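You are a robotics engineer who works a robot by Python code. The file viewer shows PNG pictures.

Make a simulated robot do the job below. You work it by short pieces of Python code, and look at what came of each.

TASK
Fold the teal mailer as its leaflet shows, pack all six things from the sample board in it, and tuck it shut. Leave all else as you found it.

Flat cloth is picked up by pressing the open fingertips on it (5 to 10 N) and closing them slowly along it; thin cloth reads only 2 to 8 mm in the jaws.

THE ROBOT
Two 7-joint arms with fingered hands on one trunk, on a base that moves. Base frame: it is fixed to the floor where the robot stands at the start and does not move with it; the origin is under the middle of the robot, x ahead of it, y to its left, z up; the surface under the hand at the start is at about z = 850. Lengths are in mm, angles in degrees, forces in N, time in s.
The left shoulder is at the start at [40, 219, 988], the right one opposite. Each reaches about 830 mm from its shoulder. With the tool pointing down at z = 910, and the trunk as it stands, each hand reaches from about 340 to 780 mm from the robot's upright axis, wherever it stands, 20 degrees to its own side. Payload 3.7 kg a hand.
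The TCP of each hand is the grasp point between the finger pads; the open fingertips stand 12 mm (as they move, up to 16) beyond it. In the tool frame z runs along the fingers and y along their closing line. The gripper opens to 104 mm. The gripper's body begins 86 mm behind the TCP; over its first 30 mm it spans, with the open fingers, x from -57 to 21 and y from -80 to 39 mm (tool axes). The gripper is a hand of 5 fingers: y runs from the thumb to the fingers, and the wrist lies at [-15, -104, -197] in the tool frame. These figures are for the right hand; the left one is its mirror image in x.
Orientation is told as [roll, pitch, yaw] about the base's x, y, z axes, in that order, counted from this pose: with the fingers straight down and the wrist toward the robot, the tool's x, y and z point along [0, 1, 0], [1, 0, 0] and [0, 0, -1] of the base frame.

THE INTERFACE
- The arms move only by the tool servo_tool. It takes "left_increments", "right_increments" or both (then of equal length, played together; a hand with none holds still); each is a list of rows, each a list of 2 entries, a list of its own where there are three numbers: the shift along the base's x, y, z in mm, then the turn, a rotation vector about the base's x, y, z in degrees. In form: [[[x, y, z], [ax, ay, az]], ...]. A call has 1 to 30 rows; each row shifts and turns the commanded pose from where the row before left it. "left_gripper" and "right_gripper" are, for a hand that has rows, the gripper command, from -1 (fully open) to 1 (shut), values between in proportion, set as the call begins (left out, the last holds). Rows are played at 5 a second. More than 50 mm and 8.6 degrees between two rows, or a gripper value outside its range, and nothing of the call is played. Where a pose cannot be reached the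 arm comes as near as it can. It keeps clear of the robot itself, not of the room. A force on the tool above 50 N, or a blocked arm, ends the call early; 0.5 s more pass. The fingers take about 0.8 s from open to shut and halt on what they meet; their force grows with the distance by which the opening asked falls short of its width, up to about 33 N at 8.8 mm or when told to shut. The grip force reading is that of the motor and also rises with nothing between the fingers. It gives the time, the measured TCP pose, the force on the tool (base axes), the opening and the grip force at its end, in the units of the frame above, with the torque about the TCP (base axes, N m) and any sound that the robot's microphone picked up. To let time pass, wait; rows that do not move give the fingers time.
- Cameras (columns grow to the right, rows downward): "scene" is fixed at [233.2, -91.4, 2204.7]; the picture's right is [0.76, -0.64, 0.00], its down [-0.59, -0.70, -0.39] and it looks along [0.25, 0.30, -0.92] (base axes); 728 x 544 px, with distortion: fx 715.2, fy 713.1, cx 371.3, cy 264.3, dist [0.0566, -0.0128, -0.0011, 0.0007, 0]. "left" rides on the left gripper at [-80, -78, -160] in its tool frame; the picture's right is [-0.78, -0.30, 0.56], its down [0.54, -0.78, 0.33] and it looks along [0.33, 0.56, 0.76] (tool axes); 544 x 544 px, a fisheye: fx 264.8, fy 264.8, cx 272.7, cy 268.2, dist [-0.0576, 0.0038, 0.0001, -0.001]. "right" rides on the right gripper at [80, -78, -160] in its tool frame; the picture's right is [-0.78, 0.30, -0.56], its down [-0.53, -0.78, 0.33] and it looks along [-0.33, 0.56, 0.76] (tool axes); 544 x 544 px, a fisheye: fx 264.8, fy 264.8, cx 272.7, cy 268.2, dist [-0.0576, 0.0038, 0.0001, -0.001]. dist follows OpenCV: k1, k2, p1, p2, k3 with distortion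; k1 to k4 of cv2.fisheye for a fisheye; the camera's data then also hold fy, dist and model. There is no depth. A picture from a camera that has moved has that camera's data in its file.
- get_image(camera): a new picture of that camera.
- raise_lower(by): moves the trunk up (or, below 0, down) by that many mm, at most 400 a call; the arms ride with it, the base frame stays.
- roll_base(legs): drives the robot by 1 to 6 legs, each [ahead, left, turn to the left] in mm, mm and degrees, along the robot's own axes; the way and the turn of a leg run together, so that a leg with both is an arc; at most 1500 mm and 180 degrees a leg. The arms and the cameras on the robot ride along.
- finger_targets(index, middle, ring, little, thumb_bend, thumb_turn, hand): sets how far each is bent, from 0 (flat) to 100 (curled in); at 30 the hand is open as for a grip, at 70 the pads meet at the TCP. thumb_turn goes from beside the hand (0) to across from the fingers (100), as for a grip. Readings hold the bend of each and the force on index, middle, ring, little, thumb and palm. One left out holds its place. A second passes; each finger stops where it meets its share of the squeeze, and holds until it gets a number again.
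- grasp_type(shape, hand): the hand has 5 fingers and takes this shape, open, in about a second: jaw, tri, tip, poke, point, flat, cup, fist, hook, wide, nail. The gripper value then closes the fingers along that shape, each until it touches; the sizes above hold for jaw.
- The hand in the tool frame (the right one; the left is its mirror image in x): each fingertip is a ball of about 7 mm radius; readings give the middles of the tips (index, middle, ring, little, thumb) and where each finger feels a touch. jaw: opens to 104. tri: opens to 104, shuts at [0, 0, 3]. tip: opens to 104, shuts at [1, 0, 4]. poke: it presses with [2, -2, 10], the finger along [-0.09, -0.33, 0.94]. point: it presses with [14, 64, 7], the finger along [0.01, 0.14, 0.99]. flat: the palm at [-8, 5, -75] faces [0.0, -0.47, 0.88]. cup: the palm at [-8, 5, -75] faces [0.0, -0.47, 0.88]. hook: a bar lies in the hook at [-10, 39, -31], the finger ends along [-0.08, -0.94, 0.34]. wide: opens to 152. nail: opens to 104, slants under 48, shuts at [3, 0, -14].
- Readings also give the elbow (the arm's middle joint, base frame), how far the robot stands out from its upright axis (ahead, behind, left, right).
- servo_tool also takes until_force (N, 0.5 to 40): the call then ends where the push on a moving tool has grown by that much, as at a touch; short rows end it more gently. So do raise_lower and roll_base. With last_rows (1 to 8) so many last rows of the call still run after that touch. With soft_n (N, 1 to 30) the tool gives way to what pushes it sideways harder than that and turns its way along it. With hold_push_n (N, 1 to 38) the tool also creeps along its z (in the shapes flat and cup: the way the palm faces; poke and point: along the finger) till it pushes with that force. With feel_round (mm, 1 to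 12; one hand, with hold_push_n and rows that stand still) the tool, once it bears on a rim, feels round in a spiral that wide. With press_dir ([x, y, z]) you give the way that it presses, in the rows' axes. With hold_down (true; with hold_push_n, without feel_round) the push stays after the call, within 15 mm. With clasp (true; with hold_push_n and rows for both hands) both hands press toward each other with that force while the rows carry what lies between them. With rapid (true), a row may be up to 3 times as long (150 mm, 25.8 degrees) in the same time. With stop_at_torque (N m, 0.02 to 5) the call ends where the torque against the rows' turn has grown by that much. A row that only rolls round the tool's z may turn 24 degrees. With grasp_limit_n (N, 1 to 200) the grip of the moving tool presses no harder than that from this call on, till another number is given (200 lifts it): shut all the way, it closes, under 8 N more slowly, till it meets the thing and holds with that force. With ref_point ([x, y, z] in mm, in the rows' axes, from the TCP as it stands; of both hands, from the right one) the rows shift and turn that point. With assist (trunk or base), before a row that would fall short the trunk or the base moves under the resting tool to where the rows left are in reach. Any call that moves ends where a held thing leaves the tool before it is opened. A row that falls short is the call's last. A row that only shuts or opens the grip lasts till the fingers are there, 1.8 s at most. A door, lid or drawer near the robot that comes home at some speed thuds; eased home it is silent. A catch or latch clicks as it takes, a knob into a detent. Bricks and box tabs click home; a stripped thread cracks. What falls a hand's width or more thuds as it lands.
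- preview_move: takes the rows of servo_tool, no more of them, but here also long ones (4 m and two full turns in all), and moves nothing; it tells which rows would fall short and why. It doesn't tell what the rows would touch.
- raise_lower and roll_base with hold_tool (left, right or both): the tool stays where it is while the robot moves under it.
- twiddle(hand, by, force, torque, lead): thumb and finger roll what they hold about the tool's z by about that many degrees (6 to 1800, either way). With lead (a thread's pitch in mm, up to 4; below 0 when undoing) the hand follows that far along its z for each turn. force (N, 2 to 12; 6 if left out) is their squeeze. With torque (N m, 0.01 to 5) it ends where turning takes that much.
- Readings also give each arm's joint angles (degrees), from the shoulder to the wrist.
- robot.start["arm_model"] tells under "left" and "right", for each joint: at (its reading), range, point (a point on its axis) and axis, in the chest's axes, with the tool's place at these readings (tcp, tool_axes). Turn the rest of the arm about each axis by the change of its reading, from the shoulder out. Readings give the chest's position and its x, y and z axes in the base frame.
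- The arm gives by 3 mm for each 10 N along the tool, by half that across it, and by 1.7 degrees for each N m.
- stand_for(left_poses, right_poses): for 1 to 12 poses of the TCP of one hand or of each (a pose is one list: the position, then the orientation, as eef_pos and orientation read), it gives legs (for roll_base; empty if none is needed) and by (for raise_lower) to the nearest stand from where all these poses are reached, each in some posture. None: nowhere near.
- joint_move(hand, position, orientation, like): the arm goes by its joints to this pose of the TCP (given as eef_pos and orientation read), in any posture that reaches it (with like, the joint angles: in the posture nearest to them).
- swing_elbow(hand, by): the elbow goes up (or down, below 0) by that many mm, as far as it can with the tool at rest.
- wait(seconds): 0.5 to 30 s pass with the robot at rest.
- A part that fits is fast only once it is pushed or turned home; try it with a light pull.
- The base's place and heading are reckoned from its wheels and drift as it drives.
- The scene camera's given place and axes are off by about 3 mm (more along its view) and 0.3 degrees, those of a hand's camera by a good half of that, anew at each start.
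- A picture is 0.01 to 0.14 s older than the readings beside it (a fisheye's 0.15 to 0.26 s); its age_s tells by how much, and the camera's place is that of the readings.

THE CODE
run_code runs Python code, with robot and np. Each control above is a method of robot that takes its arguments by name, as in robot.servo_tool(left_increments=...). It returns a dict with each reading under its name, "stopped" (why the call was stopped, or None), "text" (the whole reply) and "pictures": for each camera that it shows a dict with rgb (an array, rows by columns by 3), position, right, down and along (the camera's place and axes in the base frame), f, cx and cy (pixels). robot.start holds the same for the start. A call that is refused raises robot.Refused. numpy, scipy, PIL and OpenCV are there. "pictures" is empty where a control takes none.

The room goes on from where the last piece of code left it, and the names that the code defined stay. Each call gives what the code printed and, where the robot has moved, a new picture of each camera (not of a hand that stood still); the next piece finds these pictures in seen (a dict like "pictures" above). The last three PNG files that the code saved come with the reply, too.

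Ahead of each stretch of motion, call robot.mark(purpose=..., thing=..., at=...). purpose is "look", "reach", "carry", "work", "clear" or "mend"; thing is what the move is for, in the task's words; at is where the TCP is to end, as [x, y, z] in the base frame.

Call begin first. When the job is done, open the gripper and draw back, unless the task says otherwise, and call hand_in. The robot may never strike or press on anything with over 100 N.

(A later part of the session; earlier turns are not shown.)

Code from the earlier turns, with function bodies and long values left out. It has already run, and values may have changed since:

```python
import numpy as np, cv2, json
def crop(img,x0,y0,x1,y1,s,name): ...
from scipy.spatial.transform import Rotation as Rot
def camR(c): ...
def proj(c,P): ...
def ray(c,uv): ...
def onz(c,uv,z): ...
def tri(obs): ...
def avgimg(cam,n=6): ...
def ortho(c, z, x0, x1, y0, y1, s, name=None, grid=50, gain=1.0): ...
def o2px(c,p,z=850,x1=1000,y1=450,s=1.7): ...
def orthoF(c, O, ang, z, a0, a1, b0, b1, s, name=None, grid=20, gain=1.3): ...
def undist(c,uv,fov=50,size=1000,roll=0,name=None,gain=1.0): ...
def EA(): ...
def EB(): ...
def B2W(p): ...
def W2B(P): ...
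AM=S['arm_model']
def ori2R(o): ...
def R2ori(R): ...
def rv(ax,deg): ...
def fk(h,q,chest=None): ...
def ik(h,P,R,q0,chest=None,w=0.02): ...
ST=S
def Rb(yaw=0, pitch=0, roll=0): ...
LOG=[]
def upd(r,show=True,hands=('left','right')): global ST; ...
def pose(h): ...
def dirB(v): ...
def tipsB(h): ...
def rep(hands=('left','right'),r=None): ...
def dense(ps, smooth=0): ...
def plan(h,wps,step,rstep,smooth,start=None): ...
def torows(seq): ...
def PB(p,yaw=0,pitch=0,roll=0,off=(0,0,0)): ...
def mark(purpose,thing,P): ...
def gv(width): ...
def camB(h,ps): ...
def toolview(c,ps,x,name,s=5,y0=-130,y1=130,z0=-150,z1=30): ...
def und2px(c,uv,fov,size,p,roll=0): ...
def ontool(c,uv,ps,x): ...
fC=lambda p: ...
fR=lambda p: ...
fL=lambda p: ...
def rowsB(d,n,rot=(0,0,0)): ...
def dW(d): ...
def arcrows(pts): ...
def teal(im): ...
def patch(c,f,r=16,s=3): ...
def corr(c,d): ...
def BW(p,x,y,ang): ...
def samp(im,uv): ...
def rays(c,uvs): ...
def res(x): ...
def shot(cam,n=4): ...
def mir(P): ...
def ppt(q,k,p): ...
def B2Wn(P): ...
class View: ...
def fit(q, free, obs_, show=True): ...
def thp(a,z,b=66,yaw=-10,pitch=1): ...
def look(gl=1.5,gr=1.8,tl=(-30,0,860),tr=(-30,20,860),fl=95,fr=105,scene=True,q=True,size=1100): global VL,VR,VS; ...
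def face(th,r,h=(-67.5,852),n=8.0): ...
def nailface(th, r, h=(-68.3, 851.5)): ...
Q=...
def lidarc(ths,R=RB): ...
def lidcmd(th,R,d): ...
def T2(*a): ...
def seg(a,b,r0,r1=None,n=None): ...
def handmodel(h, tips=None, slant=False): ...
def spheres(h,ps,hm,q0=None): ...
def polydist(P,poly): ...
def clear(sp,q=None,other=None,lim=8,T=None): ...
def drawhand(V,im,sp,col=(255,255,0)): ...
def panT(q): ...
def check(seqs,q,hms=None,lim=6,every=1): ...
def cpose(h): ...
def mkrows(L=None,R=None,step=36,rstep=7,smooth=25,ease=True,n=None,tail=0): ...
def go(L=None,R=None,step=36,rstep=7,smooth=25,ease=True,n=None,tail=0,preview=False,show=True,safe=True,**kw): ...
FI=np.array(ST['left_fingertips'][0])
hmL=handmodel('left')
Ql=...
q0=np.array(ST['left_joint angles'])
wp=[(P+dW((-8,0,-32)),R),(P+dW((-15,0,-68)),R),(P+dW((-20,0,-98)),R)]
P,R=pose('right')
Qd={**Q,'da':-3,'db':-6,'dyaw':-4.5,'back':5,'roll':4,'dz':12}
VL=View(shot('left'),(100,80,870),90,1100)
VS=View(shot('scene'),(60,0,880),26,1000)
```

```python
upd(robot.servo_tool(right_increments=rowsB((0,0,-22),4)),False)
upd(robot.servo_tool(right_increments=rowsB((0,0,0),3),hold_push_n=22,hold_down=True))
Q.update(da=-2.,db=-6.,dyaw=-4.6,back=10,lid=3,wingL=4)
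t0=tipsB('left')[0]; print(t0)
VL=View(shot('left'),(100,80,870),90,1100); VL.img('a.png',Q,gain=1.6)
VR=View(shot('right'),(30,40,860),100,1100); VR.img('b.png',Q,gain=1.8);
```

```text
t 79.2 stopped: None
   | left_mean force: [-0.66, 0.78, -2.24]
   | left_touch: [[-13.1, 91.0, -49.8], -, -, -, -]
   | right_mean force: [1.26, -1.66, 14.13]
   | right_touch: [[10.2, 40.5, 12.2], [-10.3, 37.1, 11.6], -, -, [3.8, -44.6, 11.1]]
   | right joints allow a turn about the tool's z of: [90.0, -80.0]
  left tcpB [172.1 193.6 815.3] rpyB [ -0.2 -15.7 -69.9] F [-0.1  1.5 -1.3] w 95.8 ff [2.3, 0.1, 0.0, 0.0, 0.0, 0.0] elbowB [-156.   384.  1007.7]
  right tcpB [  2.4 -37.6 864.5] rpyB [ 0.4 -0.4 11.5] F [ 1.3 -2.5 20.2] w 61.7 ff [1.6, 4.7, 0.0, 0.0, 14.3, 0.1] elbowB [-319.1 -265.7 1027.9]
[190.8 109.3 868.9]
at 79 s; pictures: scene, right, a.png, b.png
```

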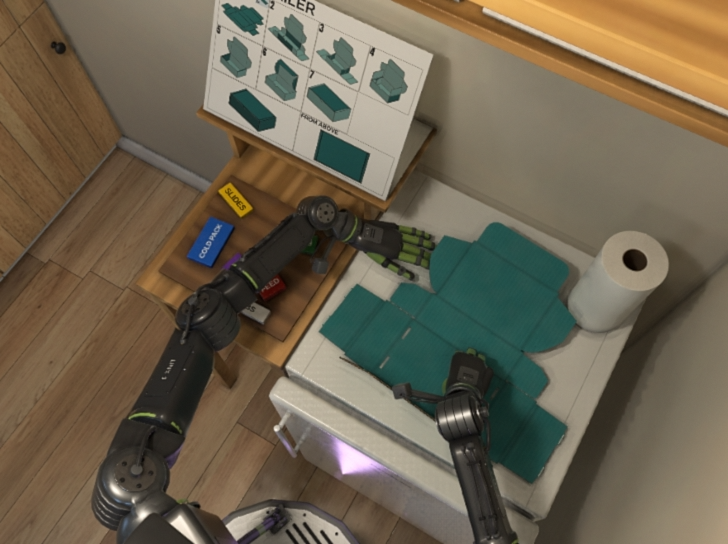

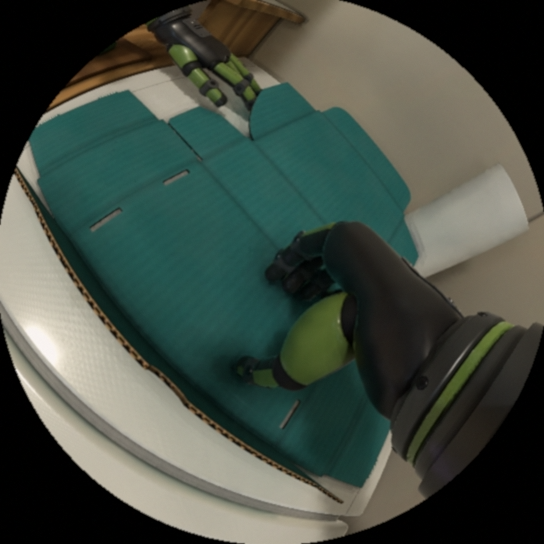

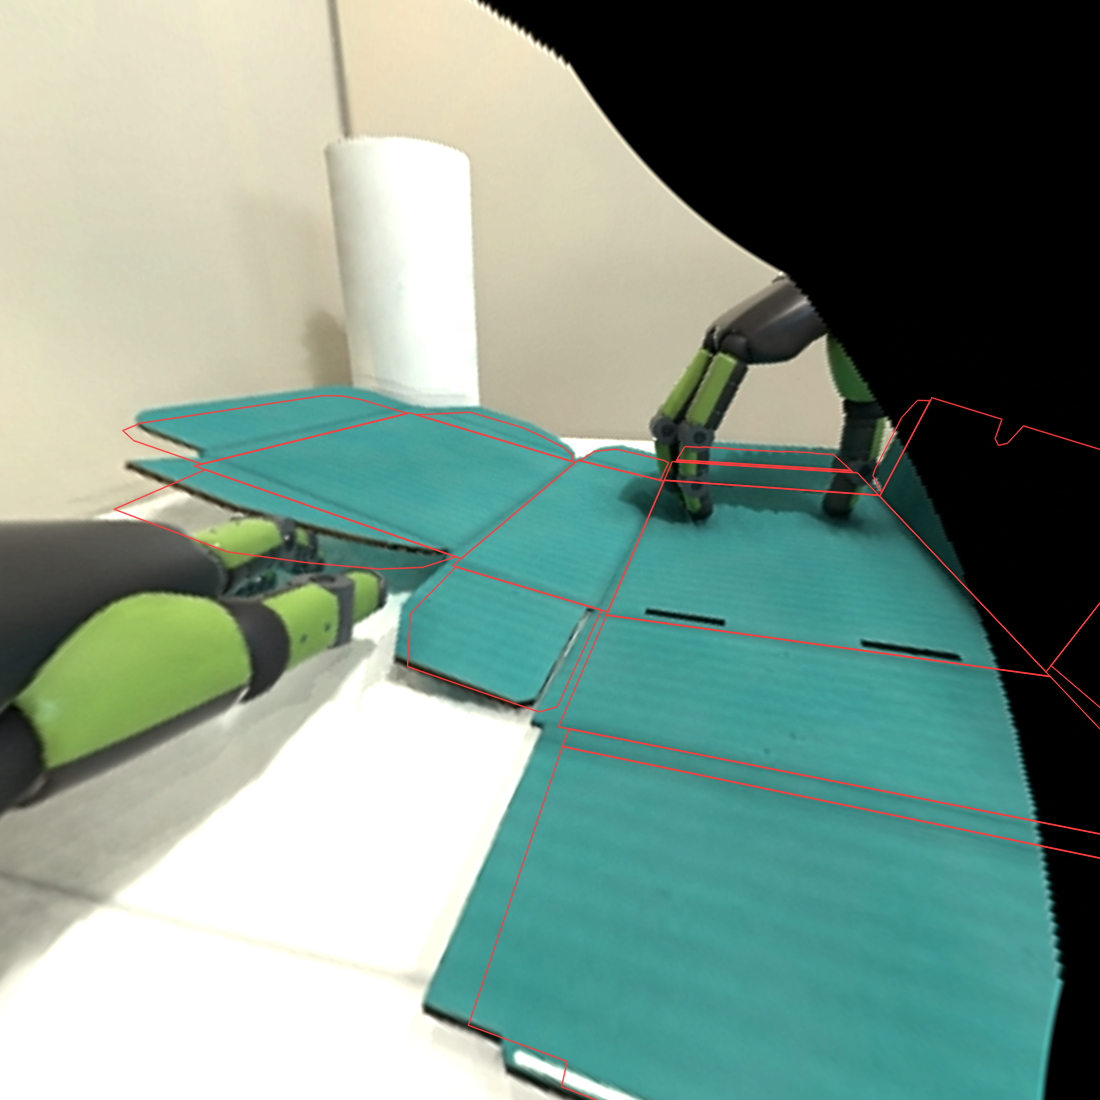

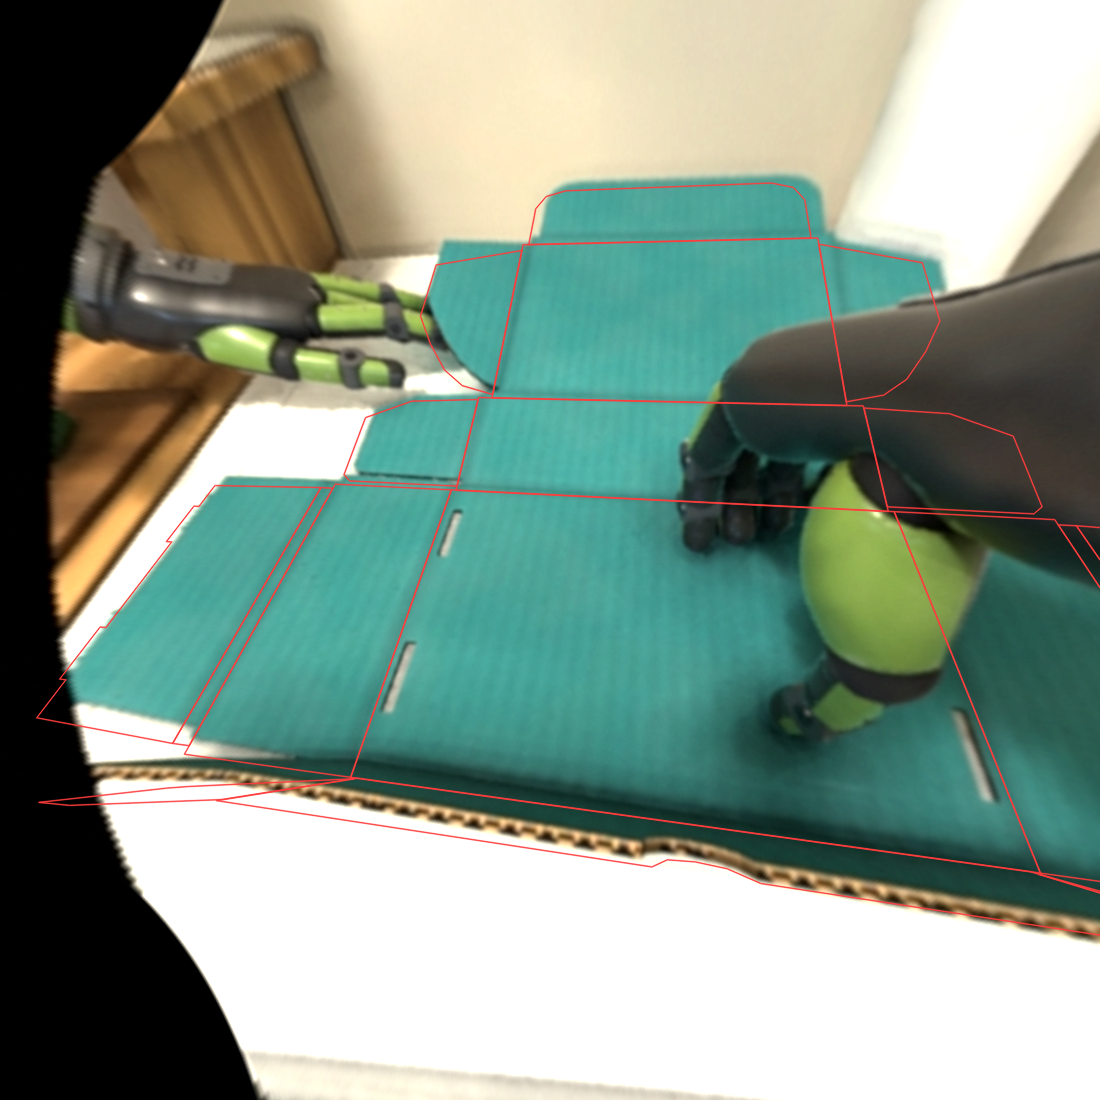

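```python
Q=fit(Q,['da','db','dyaw','back','lid','wingL'],[(VL,(424,1005),'inL',(63.5,241.5)),(VL,(126,465),'wingL',(243.5,152.5)),(VL,(396,657),'ebL',(116,169)),(VL,(646,611),'floor',(51,101,1)),(VL,(724,622),'floor',(22,101,1)),(VL,(959,657),'floor',(-51,101,1)),
 (VR,(458,511),'floor',(51,101,1)),(VR,(388,711),'floor',(-51,101,1)),(VR,(958,711),'floor',(-22,-101,1)),(VR,(991,800),'floor',(-51,-101,1)),(VR,(444,241),'wingL',(243.5,152.5)),(VR,(529,236),'lid',(268.5,96)),(VR,(822,234),'tuck',(268.5,-92)),(VR,(497,389),'lid',(134,97))])
print(ST['left_fingertips'],ST['left_bend'])
FI=np.array(ST['left_fingertips'][0]); hmL=handmodel('left')
def local(q,k,P): R,t=panT(q)[k]; return R.T@(np.array(P)-t)
print('index in wing frame',local(Q,'wingL',tipsB('left')[0]),'touch',local(Q,'wingL',W2B(pose('left')[0]+pose('left')[1]@np.array([-13.1,91,-49.8]))))
q0=np.array(ST['left_joint angles'])
for th,yaw,pt in [(10,-70,-16),(18,-68,-16),(27,-66,-16),(36,-66,-16),(45,-68,-15)]:
    qq={**Q,'back':th,'lid':5,'wingL':17}; p=ppt(qq,'wingL',(184,128,-10)); sp=spheres('left',PB(p,yaw,pt,off=FI),hmL,q0); print(th,p,clear(sp,qq,lim=10),q0)
```

```text
{'da': np.float64(-0.2), 'db': np.float64(-6.0), 'dyaw': np.float64(-6.0), 'back': np.float64(10.9), 'lid': np.float64(2.8), 'wingL': np.float64(16.8)} res [ 0.2 -2.2 -1.5  1.  -0.9  0.  -0.6 -0.6  0.3 -0.8  0.1 -1.1  0.3 -1.6 -2.3 -1.2  0.6 -1.1 -0.6  0.1 -0.1 -0.9  0.4  1.4  0.3  0.2 -1.2  0.5]
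[[-11.5, 96.9, -28.4], [11.2, 104.3, -15.4], [33.1, 96.7, -24.4], [54.6, 76.0, -35.9], [-40.0, 57.0, -46.5]] [0.0, 0.0, 0.0, 0.0, 70.0, 0.0]
index in wing frame [179.  131.3 -16.6] touch [177.3 146.3  -0.2]
10 [193.7 103.9 875.6] index/wingL:-9 indextip/wingL:-2 middle/wingL:9 middletip/fridge:8 wrist/post:23 wrist/shelf:12 wrist/leaflet:25 forearm/shelf:25 [ 62.9  36.9 -47.3  35.4 107.3 -63.3 -73. ]
18 [189.3 104.3 891. ] index/wingL:-9 indextip/wingL:-2 wrist/shelf:25 [ 60.8  41.3 -47.9  45.8 106.1 -60.1 -64.9]
27 [181.8 105.1 907.4] index/wingL:-9 indextip/wingL:-2 [ 59.3  45.5 -48.6  55.3 104.5 -57.2 -56.9]
36 [171.9 106.2 922.4] index/wingL:-9 indextip/wingL:-2 [ 59.   48.3 -48.7  60.7 104.  -57.  -53. ]
45 [159.7 107.4 935.7] index/wingL:-10 indextip/wingL:-1 [ 60.2  49.8 -49.   63.1 104.  -59.7 -51.9]
at 79 s; pictures: none, as the robot has not moved
```

```python
q0=np.array(ST['left_joint angles']); wp=[]
for th,yaw,pt,a_,b_,n_ in [(12,-72,-21,182,122,-12),(17,-73,-26,186,114,-9),(25,-73,-28,187,112,-8.5),(34,-74,-28,187,112,-8.5),(44,-77,-26,187,112,-8.5)]:
    qq={**Q,'back':th,'lid':6,'wingL':12}; p=ppt(qq,'wingL',(a_,b_,n_)); ps=PB(p,yaw,pt,off=FI); wp.append(ps); sp=spheres('left',ps,hmL,q0); print(th,p,clear(sp,qq,lim=10),q0)
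    print('    thumb',local(qq,'wingL',sp['thumbtip'][-1][:3]),'wrist',sp['wrist'][-1])
go(wp,step=12,rstep=4,smooth=5,preview=True);
```

```text
12 [191.9  98.4 873.9] index/wingL:-10 indextip/wingL:0 middle/fridge:9 middletip/fridge:7 thumb/ebL:10 thumbtip/ebL:8 wrist/board:28 wrist/post:20 wrist/shelf:10 wrist/leaflet:27 forearm/shelf:22 [ 63.1  33.  -43.7  26.4 111.3 -65.6 -83.2]
    thumb [141.1 153.1  -2.2] wrist [140.5 342.5 959.3  52. ]
17 [191.8  90.  886.2] index/wingL:-9 indextip/wingL:-3 middle/wingL:9 thumbtip/ebL:10 thumbtip/wingL:10 wrist/table:29 wrist/board:26 wrist/post:17 wrist/shelf:11 wrist/leaflet:29 forearm/shelf:23 [ 64.4  30.1 -40.8  19.8 114.4 -67.7 -89.6]
    thumb [145.6 145.8   0.4] wrist [142.8 341.1 949.7  52. ]
25 [186.6  88.4 902. ] index/wingL:-9 indextip/lid:10 indextip/wingL:-3 middle/wingL:10 thumbtip/wingL:8 wrist/post:23 wrist/shelf:14 forearm/shelf:27 [ 61.   33.3 -39.8  29.3 115.5 -65.6 -85.3]
    thumb [148.5 144.6   5. ] wrist [136.9 341.5 956.6  52. ]
34 [177.4  89.4 918.1] index/wingL:-9 indextip/lid:10 indextip/wingL:-3 thumbtip/wingL:10 wrist/post:29 wrist/shelf:17 forearm/shelf:29 [ 59.5  36.4 -40.   36.6 115.4 -65.3 -81. ]
    thumb [152.4 146.5  10.1] wrist [132.1 343.3 972.7  52. ]
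44 [164.4  90.8 934.1] index/wingL:-10 indextip/lid:10 indextip/wingL:-3 wrist/shelf:16 wrist/leaflet:28 forearm/shelf:28 [ 61.1  38.3 -41.6  39.9 114.3 -68.4 -78. ]
    thumb [159.6 149.8  14.9] wrist [133.  344.7 997.6  52. ]
9 rows; every row is in reach
at 79 s; pictures: scene
```

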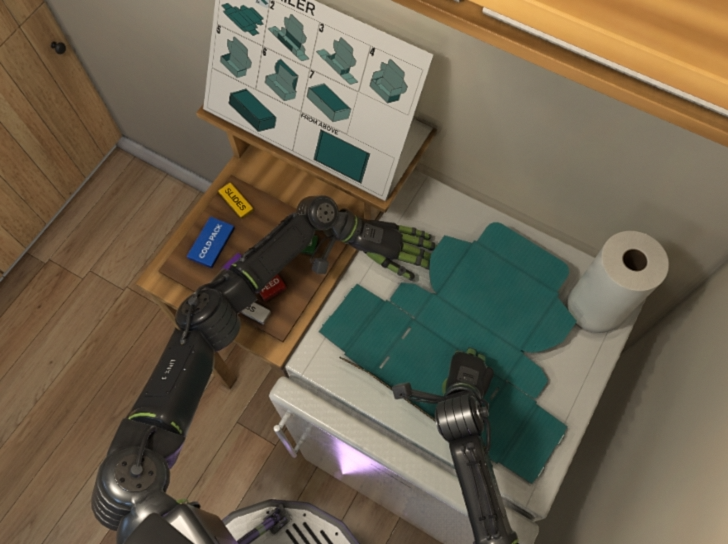

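```python
wp=[]
for th,yaw,pt,a_,b_,n_ in [(12,-69,-21,182,122,-12),(17,-69,-25,187,114,-9),(25,-69,-27,189,112,-8.5),(34,-70,-27,189,112,-8.5),(45,-74,-26,188,112,-8.5)]:
    qq={**Q,'back':th,'lid':6,'wingL':12}; wp.append(PB(ppt(qq,'wingL',(a_,b_,n_)),yaw,pt,off=FI))
mark('work','lid and back wall of the mailer',wp[-1])
go(wp,step=10,rstep=3.5,smooth=5,tail=2); rep(['right'])
print(tipsB('left')[0],ST['left_fingertips'][0])
Q.update(back=45,lid=6,wingL=12)
VL=View(shot('left'),(100,80,900),90,1000); VL.img('a.png',Q,gain=1.6)
VR=View(shot('right'),(80,40,900),100,1000); VR.img('b.png',Q,gain=1.8);
```

```text
t 82.2 stopped: None
   | left_mean force: [0.39, 1.63, -2.54]
   | left_touch: [[-18.7, 93.0, -49.4], -, -, -, -]
   | right_mean force: [-0.98, -3.75, 21.93]
   | right_touch: [-, [-9.1, 37.7, 12.3], -, -, [2.8, -43.9, 11.0]]
   | left joints allow a turn about the tool's z of: [20.0, -30.0]
  left tcpB [155.5 166.7 868.1] rpyB [ -0.2 -26.1 -73.9] F [ 2.   0.9 -1.7] w 95.8 ff [2.3, 0.0, 0.0, 0.1, 0.0, 0.0] elbowB [-168.6  409.3 1004. ]
t 82.2 stopped: None
   | left_mean force: [0.39, 1.63, -2.54]
   | left_touch: [[-18.7, 93.0, -49.4], -, -, -, -]
   | right_mean force: [-0.98, -3.75, 21.93]
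   | right_touch: [-, [-9.1, 37.7, 12.3], -, -, [2.8, -43.9, 11.0]]
   | left joints allow a turn about the tool's z of: [20.0, -30.0]
  right tcpB [  1.3 -37.3 864.7] rpyB [ 0.3 -0.3 11.7] F [-2.6 -2.7 22.4] w 62.6 ff [0.1, 10.0, 0.1, 0.1, 12.0, 0.0] elbowB [-319.1 -265.7 1027.9]
[165.7  90.8 940.9] [-11.3, 100.1, -32.0]
at 82 s; pictures: scene, left, a.png, b.png
```

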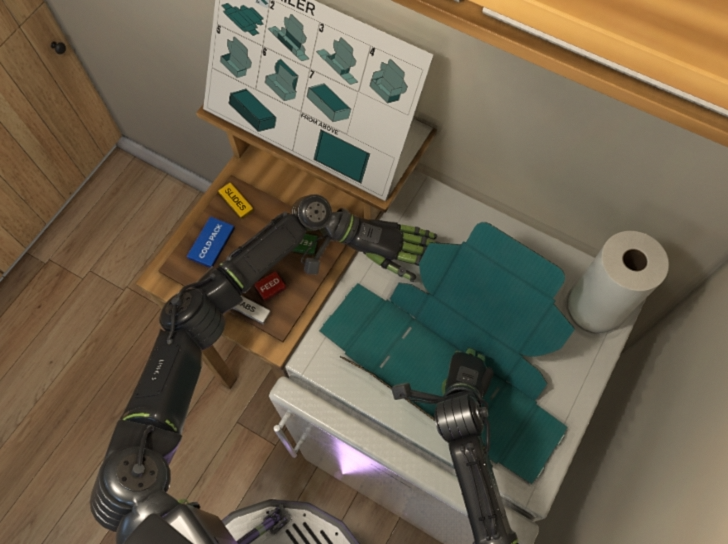

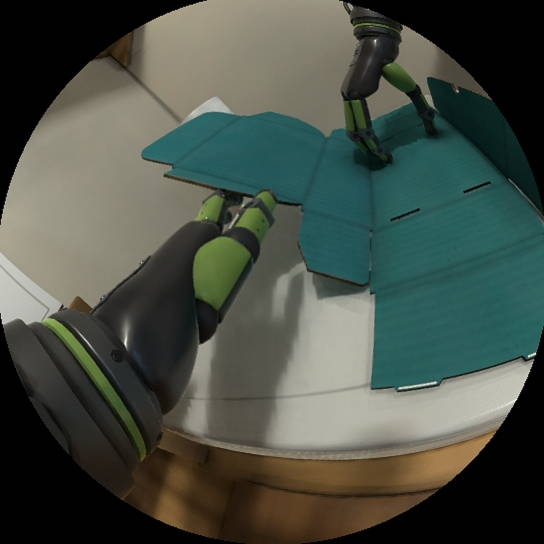

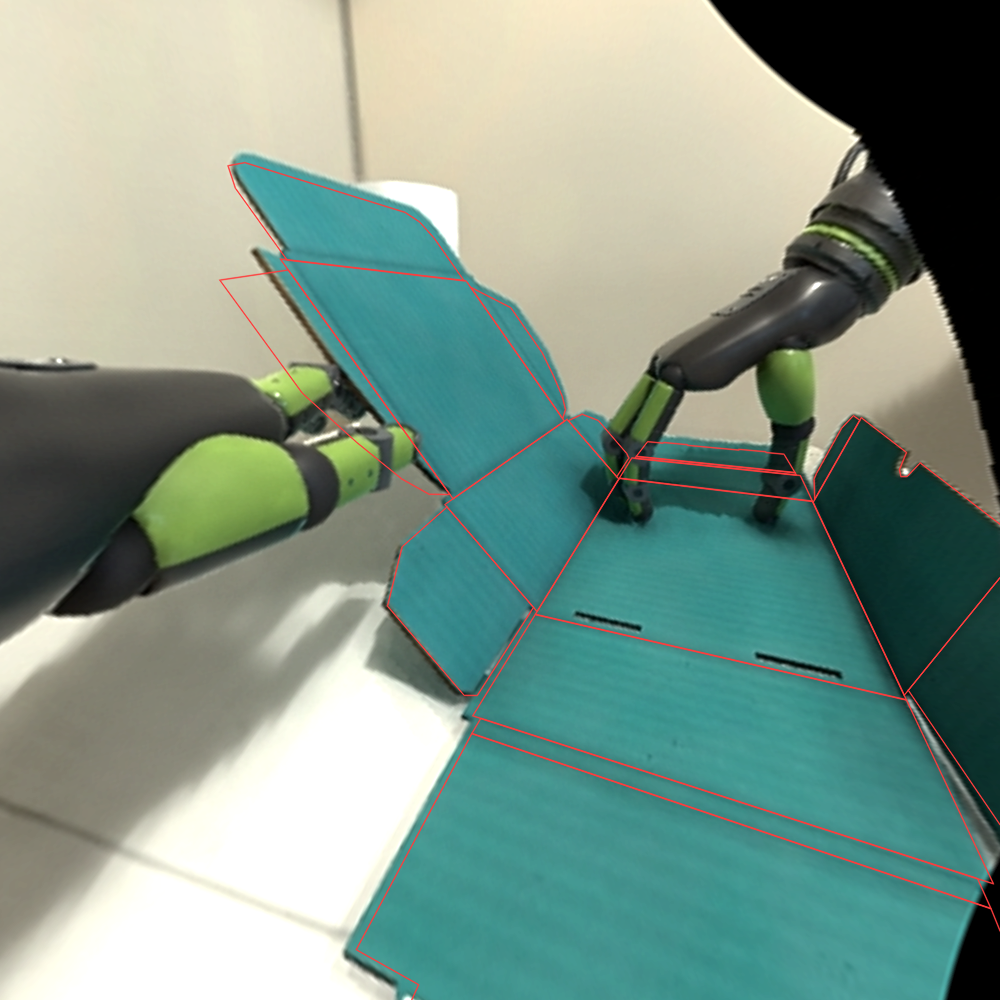

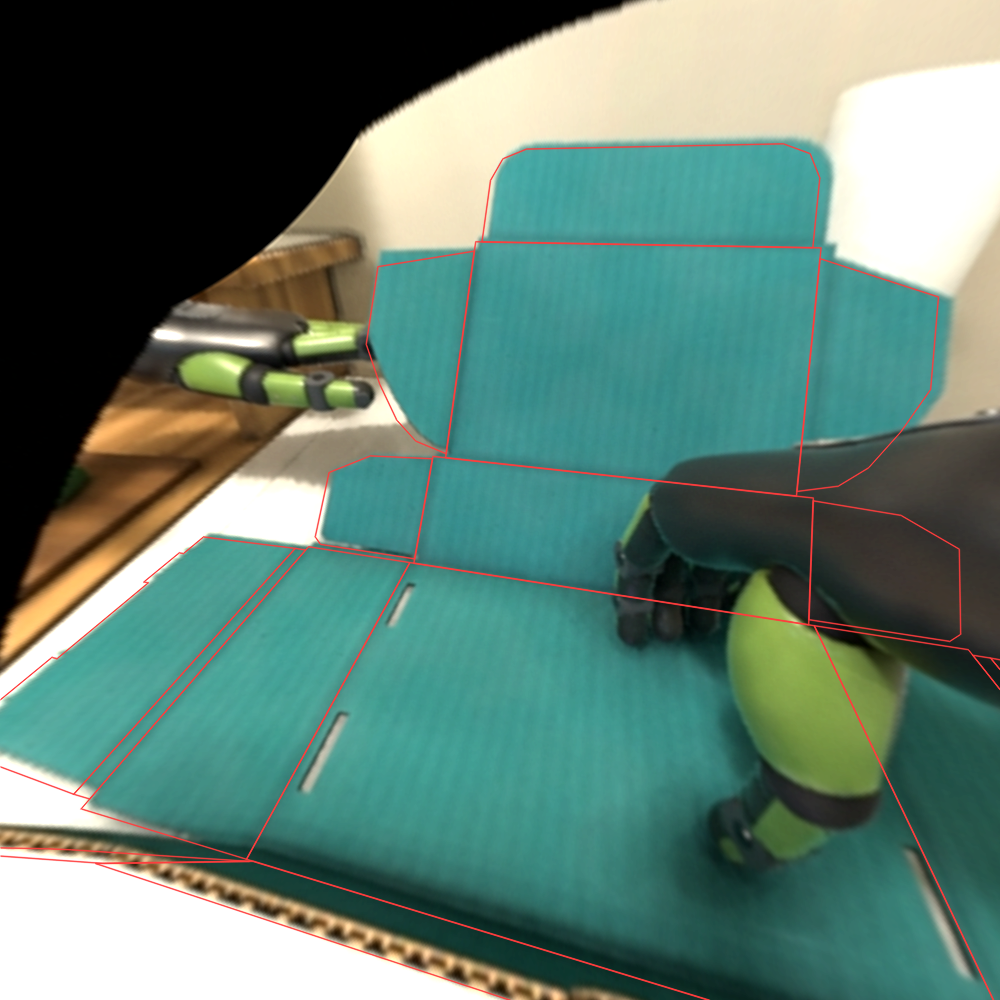

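```python
Q=fit(Q,['da','db','dyaw','back','lid','wingL'],[(VL,(346,954),'inL',(63.5,241.5)),(VL,(253,250),'wingL',(243.5,152.5)),(VL,(385,605),'ebL',(116,169)),(VL,(576,613),'floor',(51,101,1)),(VL,(841,675),'floor',(-51,101,1)),(VL,(280,255),'lid',(268.5,96)),
 (VR,(411,585),'floor',(51,101,1)),(VR,(305,790),'floor',(-51,101,1)),(VR,(912,850),'floor',(-22,-101,1)),(VR,(971,977),'floor',(-51,-101,1)),(VR,(380,252),'wingL',(243.5,152.5)),(VR,(477,241),'lid',(268.5,96)),(VR,(834,244),'lid',(268.5,-96)),(VR,(951,299),'wingR',(243.5,-152.5))])
FI=np.array(ST['left_fingertips'][0]); hmL=handmodel('left'); hmR=handmodel('right')
print('tip in lid frame',local(Q,'lid',tipsB('left')[0]))
spR=spheres('right',pose('right'),hmR)
q0=np.array(ST['left_joint angles']); wp=[]
for th,yaw,pt,a_,b_,n_ in [(54,-80,-24,188,108,-6),(64,-86,-21,187,104,-7),(76,-91,-18,186,100,-8),(90,-94,-14,185,97,-8.5)]:
    qq={**Q,'back':th,'wingL':15}; p=ppt(qq,'lid',(a_,b_,n_)); ps=PB(p,yaw,pt,off=FI); wp.append(ps); sp=spheres('left',ps,hmL,q0); print(th,p,clear(sp,qq,spR,lim=10),q0,'| R:',clear(spR,qq))
go(wp,step=14,rstep=4,smooth=5,preview=True);
```

```text
{'da': np.float64(0.3), 'db': np.float64(-7.0), 'dyaw': np.float64(-6.4), 'back': np.float64(43.9), 'lid': np.float64(8.5), 'wingL': np.float64(27.3)} res [-0.8 -4.5  0.7  0.2 -0.9 -0.3 -0.7  0.  -0.9 -0.8  1.4 -0.7 -0.3 -1.3 -3.  -0.6 -0.6 -1.  -1.6  0.1 -0.6 -1.   1.2  0.1 -1.6 -1.9  0.1 -2.5]
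tip in lid frame [192.1 115.5  -2.8]
54 [148.9  85.1 949.3] index/lid:10 index/wingL:-10 indextip/lid:5 indextip/wingL:-1 thumbtip/wingL:9 wrist/shelf:23 [ 62.8  40.4 -45.3  44.  115.2 -70.  -75.4] | R: indextip/fridge:4 indextip/floor:1 middle/floor:7 middletip/fridge:3 middletip/floor:0 ringtip/fridge:7 ringtip/floor:4 thumbtip/fridge:4 thumbtip/floor:1
64 [131.2  83.1 958.4] index/lid:6 index/wingL:-5 indextip/lid:2 indextip/wingL:-1 thumb/wingL:9 thumbtip/wingL:7 wrist/shelf:23 wrist/leaflet:21 [ 67.2  39.  -47.4  40.6 113.7 -77.1 -77.3] | R: indextip/fridge:4 indextip/floor:1 middle/floor:7 middletip/fridge:3 middletip/floor:0 ringtip/fridge:7 ringtip/floor:4 thumbtip/fridge:4 thumbtip/floor:1
76 [108.4  81.6 965.6] index/lid:3 index/wingL:0 indextip/lid:0 indextip/wingL:0 thumb/wingL:3 thumbtip/wingL:2 wrist/leaflet:22 [ 69.1  39.7 -49.1  43.  112.5 -81.5 -76.6] | R: indextip/fridge:4 indextip/floor:1 middle/floor:7 middle/back:7 middletip/fridge:3 middletip/floor:0 ring/back:7 ringtip/fridge:7 ringtip/floor:4 thumbtip/fridge:4 thumbtip/floor:1
90 [ 80.5  81.7 968.2] index/lid:3 index/wingL:2 indextip/lid:0 indextip/wingL:0 thumb/wingL:-4 thumbtip/wingL:-2 [ 68.6  43.3 -50.5  52.7 111.1 -82.5 -71.7] | R: index/back:5 indextip/fridge:4 indextip/floor:1 middle/floor:7 middle/back:-3 middle/lid:4 middletip/fridge:3 middletip/floor:0 ring/back:-2 ring/lid:2 ringtip/fridge:7 ringtip/floor:4 little/back:3 little/lid:5 littletip/back:7 thumbtip/fridge:4 thumbtip/floor:1
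8 rows; every row is in reach
at 82 s; pictures: scene
```

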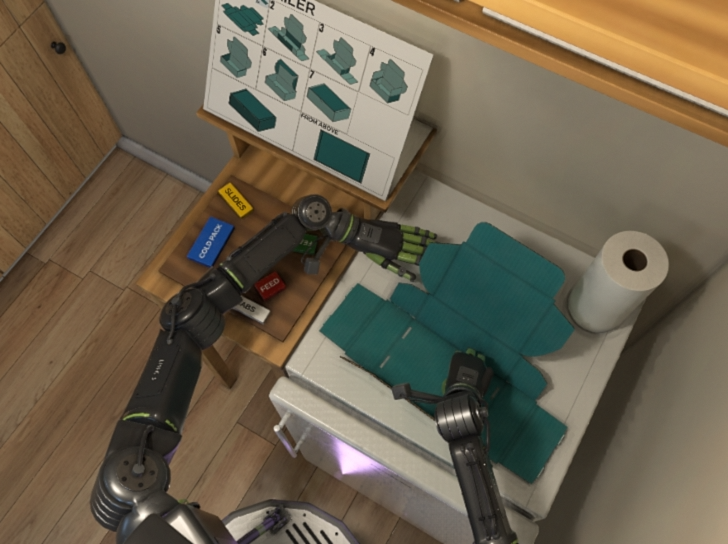

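```python
def lidpose(th,yaw,pt,a_=187,b_=109,n_=-6,lid=None,k='lid'):
    qq={**Q,'back':th}; 
    if lid is not None: qq['lid']=lid
    return PB(ppt(qq,k,(a_,b_,n_)),yaw,pt,off=FI)
wp=[lidpose(54,-80,-24,189,112,-4),lidpose(64,-86,-21),lidpose(75,-91,-18),lidpose(84,-94,-16)]
mark('work','lid and back wall of the mailer',wp[-1])
go(wp,step=14,rstep=4,smooth=5,tail=2)
print(local({**Q,'back':84},'lid',tipsB('left')[0]),ST['left_fingertips'][0])
Q['back']=84
VR=View(shot('right'),(60,40,930),110,1000); VR.img('b.png',Q,gain=1.8)
VL=View(shot('left'),(60,80,920),90,1000); VL.img('a.png',Q,gain=1.6);
```

```text
t 84.6 stopped: None
   | left_mean force: [1.63, 0.62, -0.61]
   | left_touch: [[-17.9, 100.1, -24.5], -, -, -, -]
   | right_mean force: [-1.32, -3.93, 21.21]
   | right_touch: [[9.9, 39.8, 12.2], [-8.3, 38.2, 11.8], -, -, [4.6, -43.2, 10.9]]
   | left joints allow a turn about the tool's z of: [20.0, -210.0]
  left tcpB [108.4 179.4 910.2] rpyB [  0.  -16.  -93.8] F [ 1.6  0.3 -1.3] w 95.8 ff [1.7, 0.1, 0.1, 0.0, 0.1, 0.1] elbowB [-151.9  399.5 1040.5]
[178.2 111.3  -4.7] [-12.0, 96.0, -24.8]
at 85 s; pictures: scene, left, b.png, a.png
```

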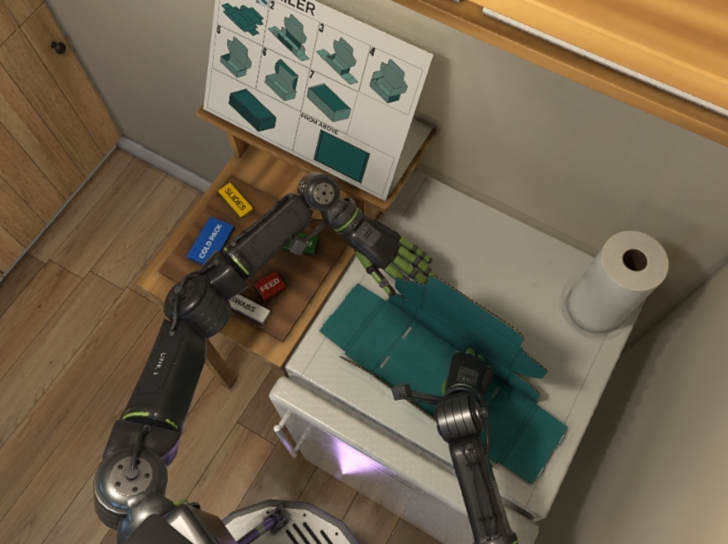

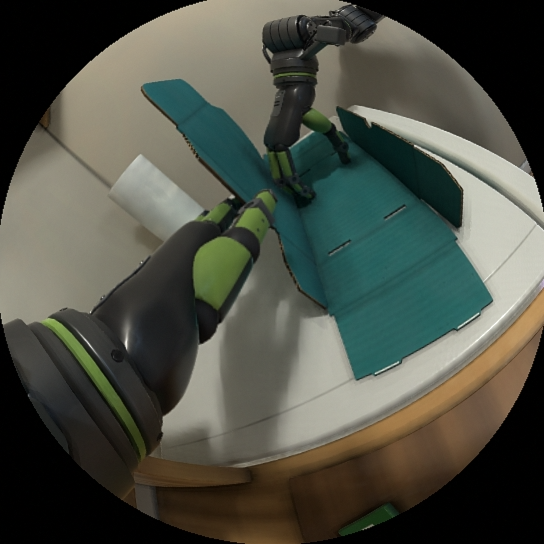

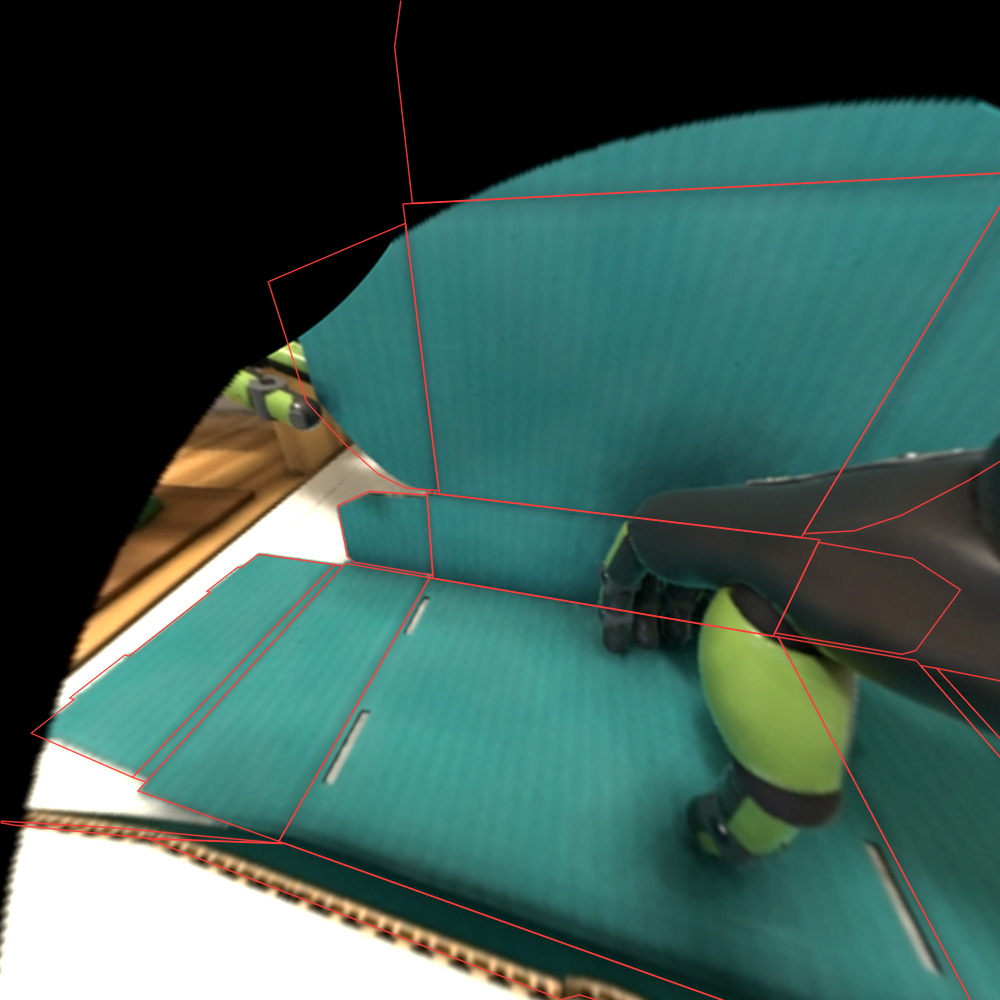

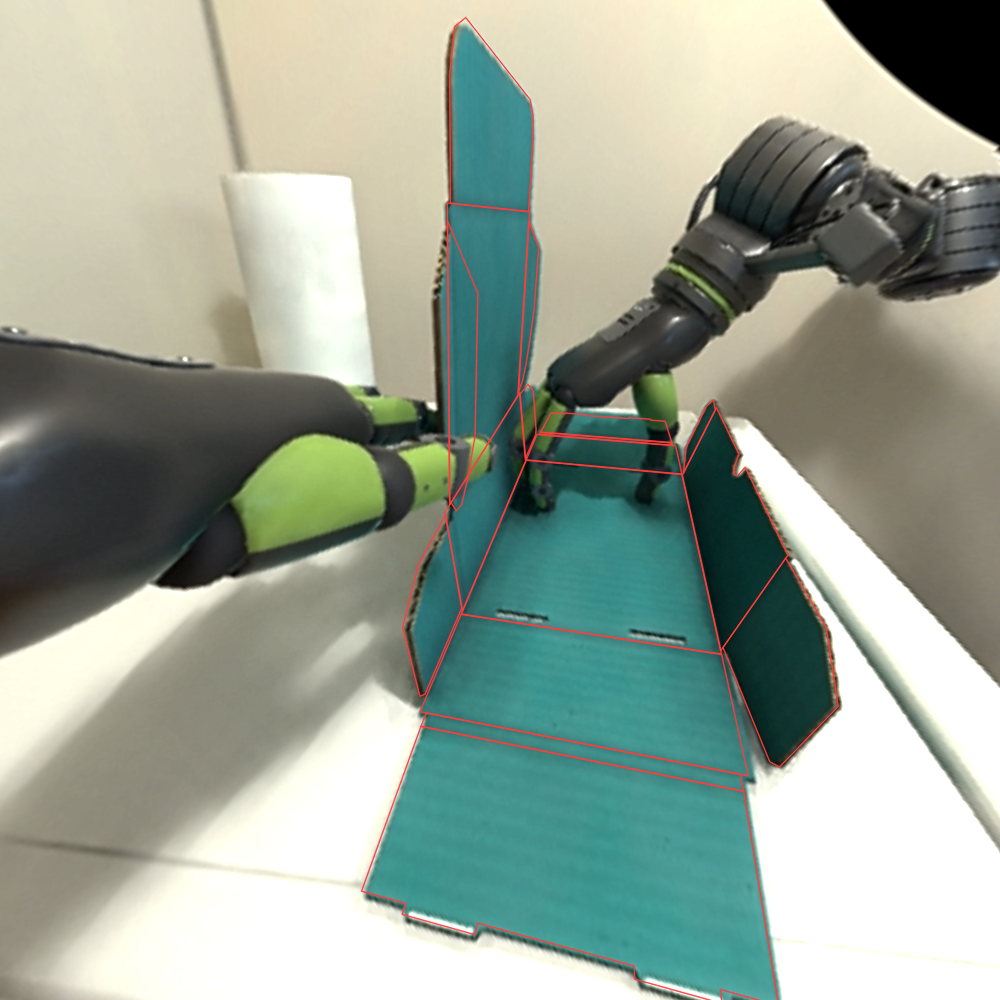

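```python
def FB(p,q=None):
    q=q or Q; return rv([0,0,1],q['dyaw']+1e-9)@np.array([p[0],p[1],0.])+np.array([q['da'],q['db'],p[2]])
def PF(p,yaw=0,pitch=0,roll=0,off=(0,0,0)): return PB(FB(p),yaw+Q['dyaw'],pitch,roll,off)
Q['wingL']=12
def jawtips(h,w):
    y=w/2+7.3; t=np.array([[6,y,4],[-11.5,y+.5,4.3],[-27.5,y+.5,0],[-43,y+1,-13],[0.3,-y-1,3.3]])
    return t*np.array([1 if h=='right' else -1,1,1])
hm80=handmodel('right',jawtips('right',76))
for yaw in (10,20,30):
    q0=np.array(ST['right_joint angles']); ps=PF((-2,-208,864),yaw); sp=spheres('right',ps,hm80,q0)
    print(yaw,'elbow',sp['forearm'][0],'wrist',sp['wrist'][-1],q0)
    print('   tips',[local(Q,'floor',sp[k][-1][:3]) for k in ('indextip','middletip','ringtip','thumbtip')])
    for th in (40,90,110,130,147): print('   ',th,' '.join(x for x in clear(sp,{**Q,'back':th,'lid':10},lim=12).split() if 'fridge' not in x and 'inR' not in x and 'ridge' not in x))
```

```text
10 elbow [-392.7 -358.1 1030.6   52. ] wrist [-127.6 -235.  1061.    52. ] [ 70.4  32.9 -70.3  85.2  56.4 -63.8  27.9]
   tips [array([  41.6, -194.2,    8.5]), array([  45.1, -211.4,    8.2]), array([  47.9, -227.1,   12.5]), array([ -47.6, -215.7,    9.2])]
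    40 forearm/rwall:-32 upper/rwall:-38
    90 forearm/rwall:-32 upper/rwall:-38
    110 index/ebR:11 forearm/rwall:-32 upper/rwall:-38
    130 forearm/rwall:-32 upper/rwall:-38
    147 forearm/rwall:-32 upper/rwall:-38
20 elbow [-394.3 -358.9 1029.1   52. ] wrist [-122.3 -252.6 1061.    52. ] [ 69.9  33.2 -68.5  82.3  64.1 -61.3  13. ]
   tips [array([  38.5, -186.9,    8.5]), array([  45. , -203.1,    8.2]), array([  50.4, -218.2,   12.5]), array([ -45.6, -223.6,    9.2])]
    40 indextip/sideR:9 forearm/rwall:-33 upper/rwall:-39
    90 indextip/sideR:9 forearm/rwall:-33 upper/rwall:-39
    110 index/ebR:3 indextip/sideR:9 forearm/rwall:-33 upper/rwall:-39
    130 index/ebR:3 indextip/sideR:9 forearm/rwall:-33 upper/rwall:-39
    147 index/ebR:6 indextip/ebR:9 indextip/sideR:9 forearm/rwall:-33 upper/rwall:-39
30 elbow [-392.4 -355.2 1023.7   52. ] wrist [-114.  -268.9 1061.    52. ] [ 68.6  32.2 -65.1  78.4  71.4 -61.8  -3. ]
   tips [array([  34.2, -180.2,    8.5]), array([  43.4, -195.1,    8.2]), array([  51.4, -208.9,   12.5]), array([ -42.2, -230.9,    9.2])]
    40 index/sideR:9 indextip/sideR:3 forearm/rwall:-29 upper/rwall:-35
    90 index/sideR:9 indextip/sideR:3 forearm/rwall:-29 upper/rwall:-35
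    110 index/ebR:2 index/sideR:9 indextip/sideR:3 middle/ebR:8 forearm/rwall:-29 upper/rwall:-35
    130 index/ebR:-5 index/sideR:9 indextip/ebR:11 indextip/sideR:3 middle/ebR:10 forearm/rwall:-29 upper/rwall:-35
    147 index/ebR:-2 index/sideR:9 indextip/ebR:3 indextip/sideR:3 forearm/rwall:-29 upper/rwall:-35
at 85 s; pictures: none, as the robot has not moved
```

```python
def dik(h,q,P,R,chest=None,it=6):
    lo,hi=np.array(AM[h]['range']).T; q=np.array(q,float)
    for i in range(it):
        p,r,pts,ax=fk(h,q,chest); J=np.vstack([np.cross(ax,p-pts).T,ax.T*300])
        e=np.r_[P-p,Rot.from_matrix(R@r.T).as_rotvec()*300]
        q=np.clip(q+np.degrees(J.T@np.linalg.solve(J@J.T+25*np.eye(6),e)),lo,hi)
    return q
prev=None
for l in LOG:
    if 'right_joint angles' not in l: continue
    if prev is not None and np.abs(np.array(l['right_joint angles'])-prev['right_joint angles']).max()>6:
        a=(np.array(prev['right_eef_pos']),ori2R(prev['right_orientation'])); b=(np.array(l['right_eef_pos']),ori2R(l['right_orientation']))
        at,_=plan('right',[b],30,7,0,a); q=np.array(prev['right_joint angles']); ch=np.array(l['chest position'])
        for u in np.linspace(0,1,15): q=dik('right',q,*at(u),ch)
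        print(l['time'],np.array(l['right_joint angles']),'pred',q,'elbow',W2B(l['right_elbow']),W2B(fk('right',q,ch)[2][3]))
    prev=l
for seed in ([55,5,-40,80,30,-80,25],[50,10,-25,85,20,-85,10],[48,14,-10,85,10,-90,0]):
    for nm,ps in (('now',pose('right')),('side',PF((-2,-208,864),10))):
        q,e,er=ik('right',ps[0],ps[1],np.array(seed,float)); print(nm,q,W2B(fk('right',q)[2][3]))
```

```text
7.0 [ 61.7   3.5 -43.5  67.5  56.7 -78.4 -21.2] pred [ 60.6   2.2 -40.9  66.9  54.4 -79.7 -22.4] elbow [-315.4 -225.4  981.1] [-317.1 -217.3  975.3]
35.4 [ 77.8  -9.1 -52.1  22.2  85.6 -86.6 -81.7] pred [ 76.9 -11.1 -42.3  19.9  75.6 -88.3 -83.2] elbow [-277.6 -163.9 1060.7] [-274.8 -155.5 1062.7]
62.4 [ 73.6  16.6 -76.  103.2  44.4 -85.   62.2] pred [ 59.9  11.2 -60.2 102.7  33.3 -94.5  50. ] elbow [-331.1 -290.3 1035.7] [-339.8 -257.4  968.9]
67.6 [ 84.7  12.2 -68.4  95.   55.1 -91.2  56. ] pred [ 84.7  11.8 -68.7  93.9  55.1 -90.8  55.4] elbow [-311.4 -272.7 1100. ] [-306.8 -272.  1097.9]
72.4 [ 73.9  17.1 -74.4 102.5  46.7 -82.8  56.2] pred [ 73.6  17.2 -74.7 102.   46.7 -82.3  55.9] elbow [-328.8 -292.7 1039.8] [-329.9 -292.4 1039. ]
76.5 [ 74.6  12.  -73.9  81.7  51.8 -69.4  36.8] pred [ 74.5  11.7 -74.1  80.7  52.  -68.9  36.3] elbow [-320.2 -266.5 1040.9] [-313.5 -266.7 1039.3]
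now [ 54.7   1.6 -46.6  79.6  29.9 -80.3  18.8] [-333.5 -206.7  945.2]
side [ 51.3  20.1 -36.4  85.2  37.7 -80.7  11.5] [-388.4 -297.   941. ]
now [ 48.9  -5.2 -35.3  79.6  20.2 -84.4  10. ] [-339.9 -167.8  922.4]
side [ 46.4  11.9 -23.9  85.2  28.3 -86.3   2.9] [-381.6 -256.5  915.1]
now [ 45.  -11.6 -26.3  79.6  11.7 -86.6   2.2] [-344.8 -131.7  911.5]
side [ 43.8   4.3 -14.1  85.2  19.7 -89.8  -5. ] [-373.8 -218.3  901.8]
at 85 s; pictures: none, as the robot has not moved
```

```python
def spheres(h,ps,hm,q0=None):
    out={k:np.c_[W2B(ps[0]+v[:,:3]@ps[1].T),v[:,3]] for k,v in hm.items()}
    if q0 is not None:
        q=dik(h,q0,ps[0],ps[1],it=12); p,r,pts,_=fk(h,q); pts=W2B(pts); q0[:]=q
        out['forearm']=np.array(seg(pts[3],pts[5],52,40)); out['upper']=np.array(seg(pts[1],pts[3],50,58)); out['_e']=(np.linalg.norm(p-ps[0]),np.degrees(Rot.from_matrix(r@ps[1].T).magnitude()))
    return out
FI=np.array([-11.7,97,-27.])
wp=[lidpose(72,-90,-18,lid=6),lidpose(58,-83,-22,lid=5),lidpose(42,-75,-25,189,112,-5,lid=4)]
mark('work','lid and back wall of the mailer',wp[-1])
go(wp,step=22,rstep=6,smooth=5,tail=2)
print(ST['left_fingertips'][0])
Q.update(back=42,lid=4)
VL=View(shot('left'),(60,80,920),90,1000); VL.img('a.png',Q,gain=1.6);
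```

```text
t 87.1 stopped: None
   | left_mean force: [0.25, 0.37, -0.45]
   | left_touch: [[-16.6, 64.5, -58.6], -, -, -, -]
   | right_mean force: [-0.54, -2.89, 21.64]
   | right_touch: [-, [-8.7, 38.0, 12.0], -, -, [4.4, -43.5, 11.0]]
   | left joints allow a turn about the tool's z of: [10.0, -40.0]
  left tcpB [164.3 163.8 867.1] rpyB [  0.1 -25.3 -75.3] F [ 0.4  1.4 -1.4] w 0.0 ff [0.9, 0.0, 0.1, 0.1, 0.0, 0.0] elbowB [-158.3  390.3 1008.8]
[-12.0, 96.7, -25.7]
at 87 s; pictures: scene, left, a.png
```

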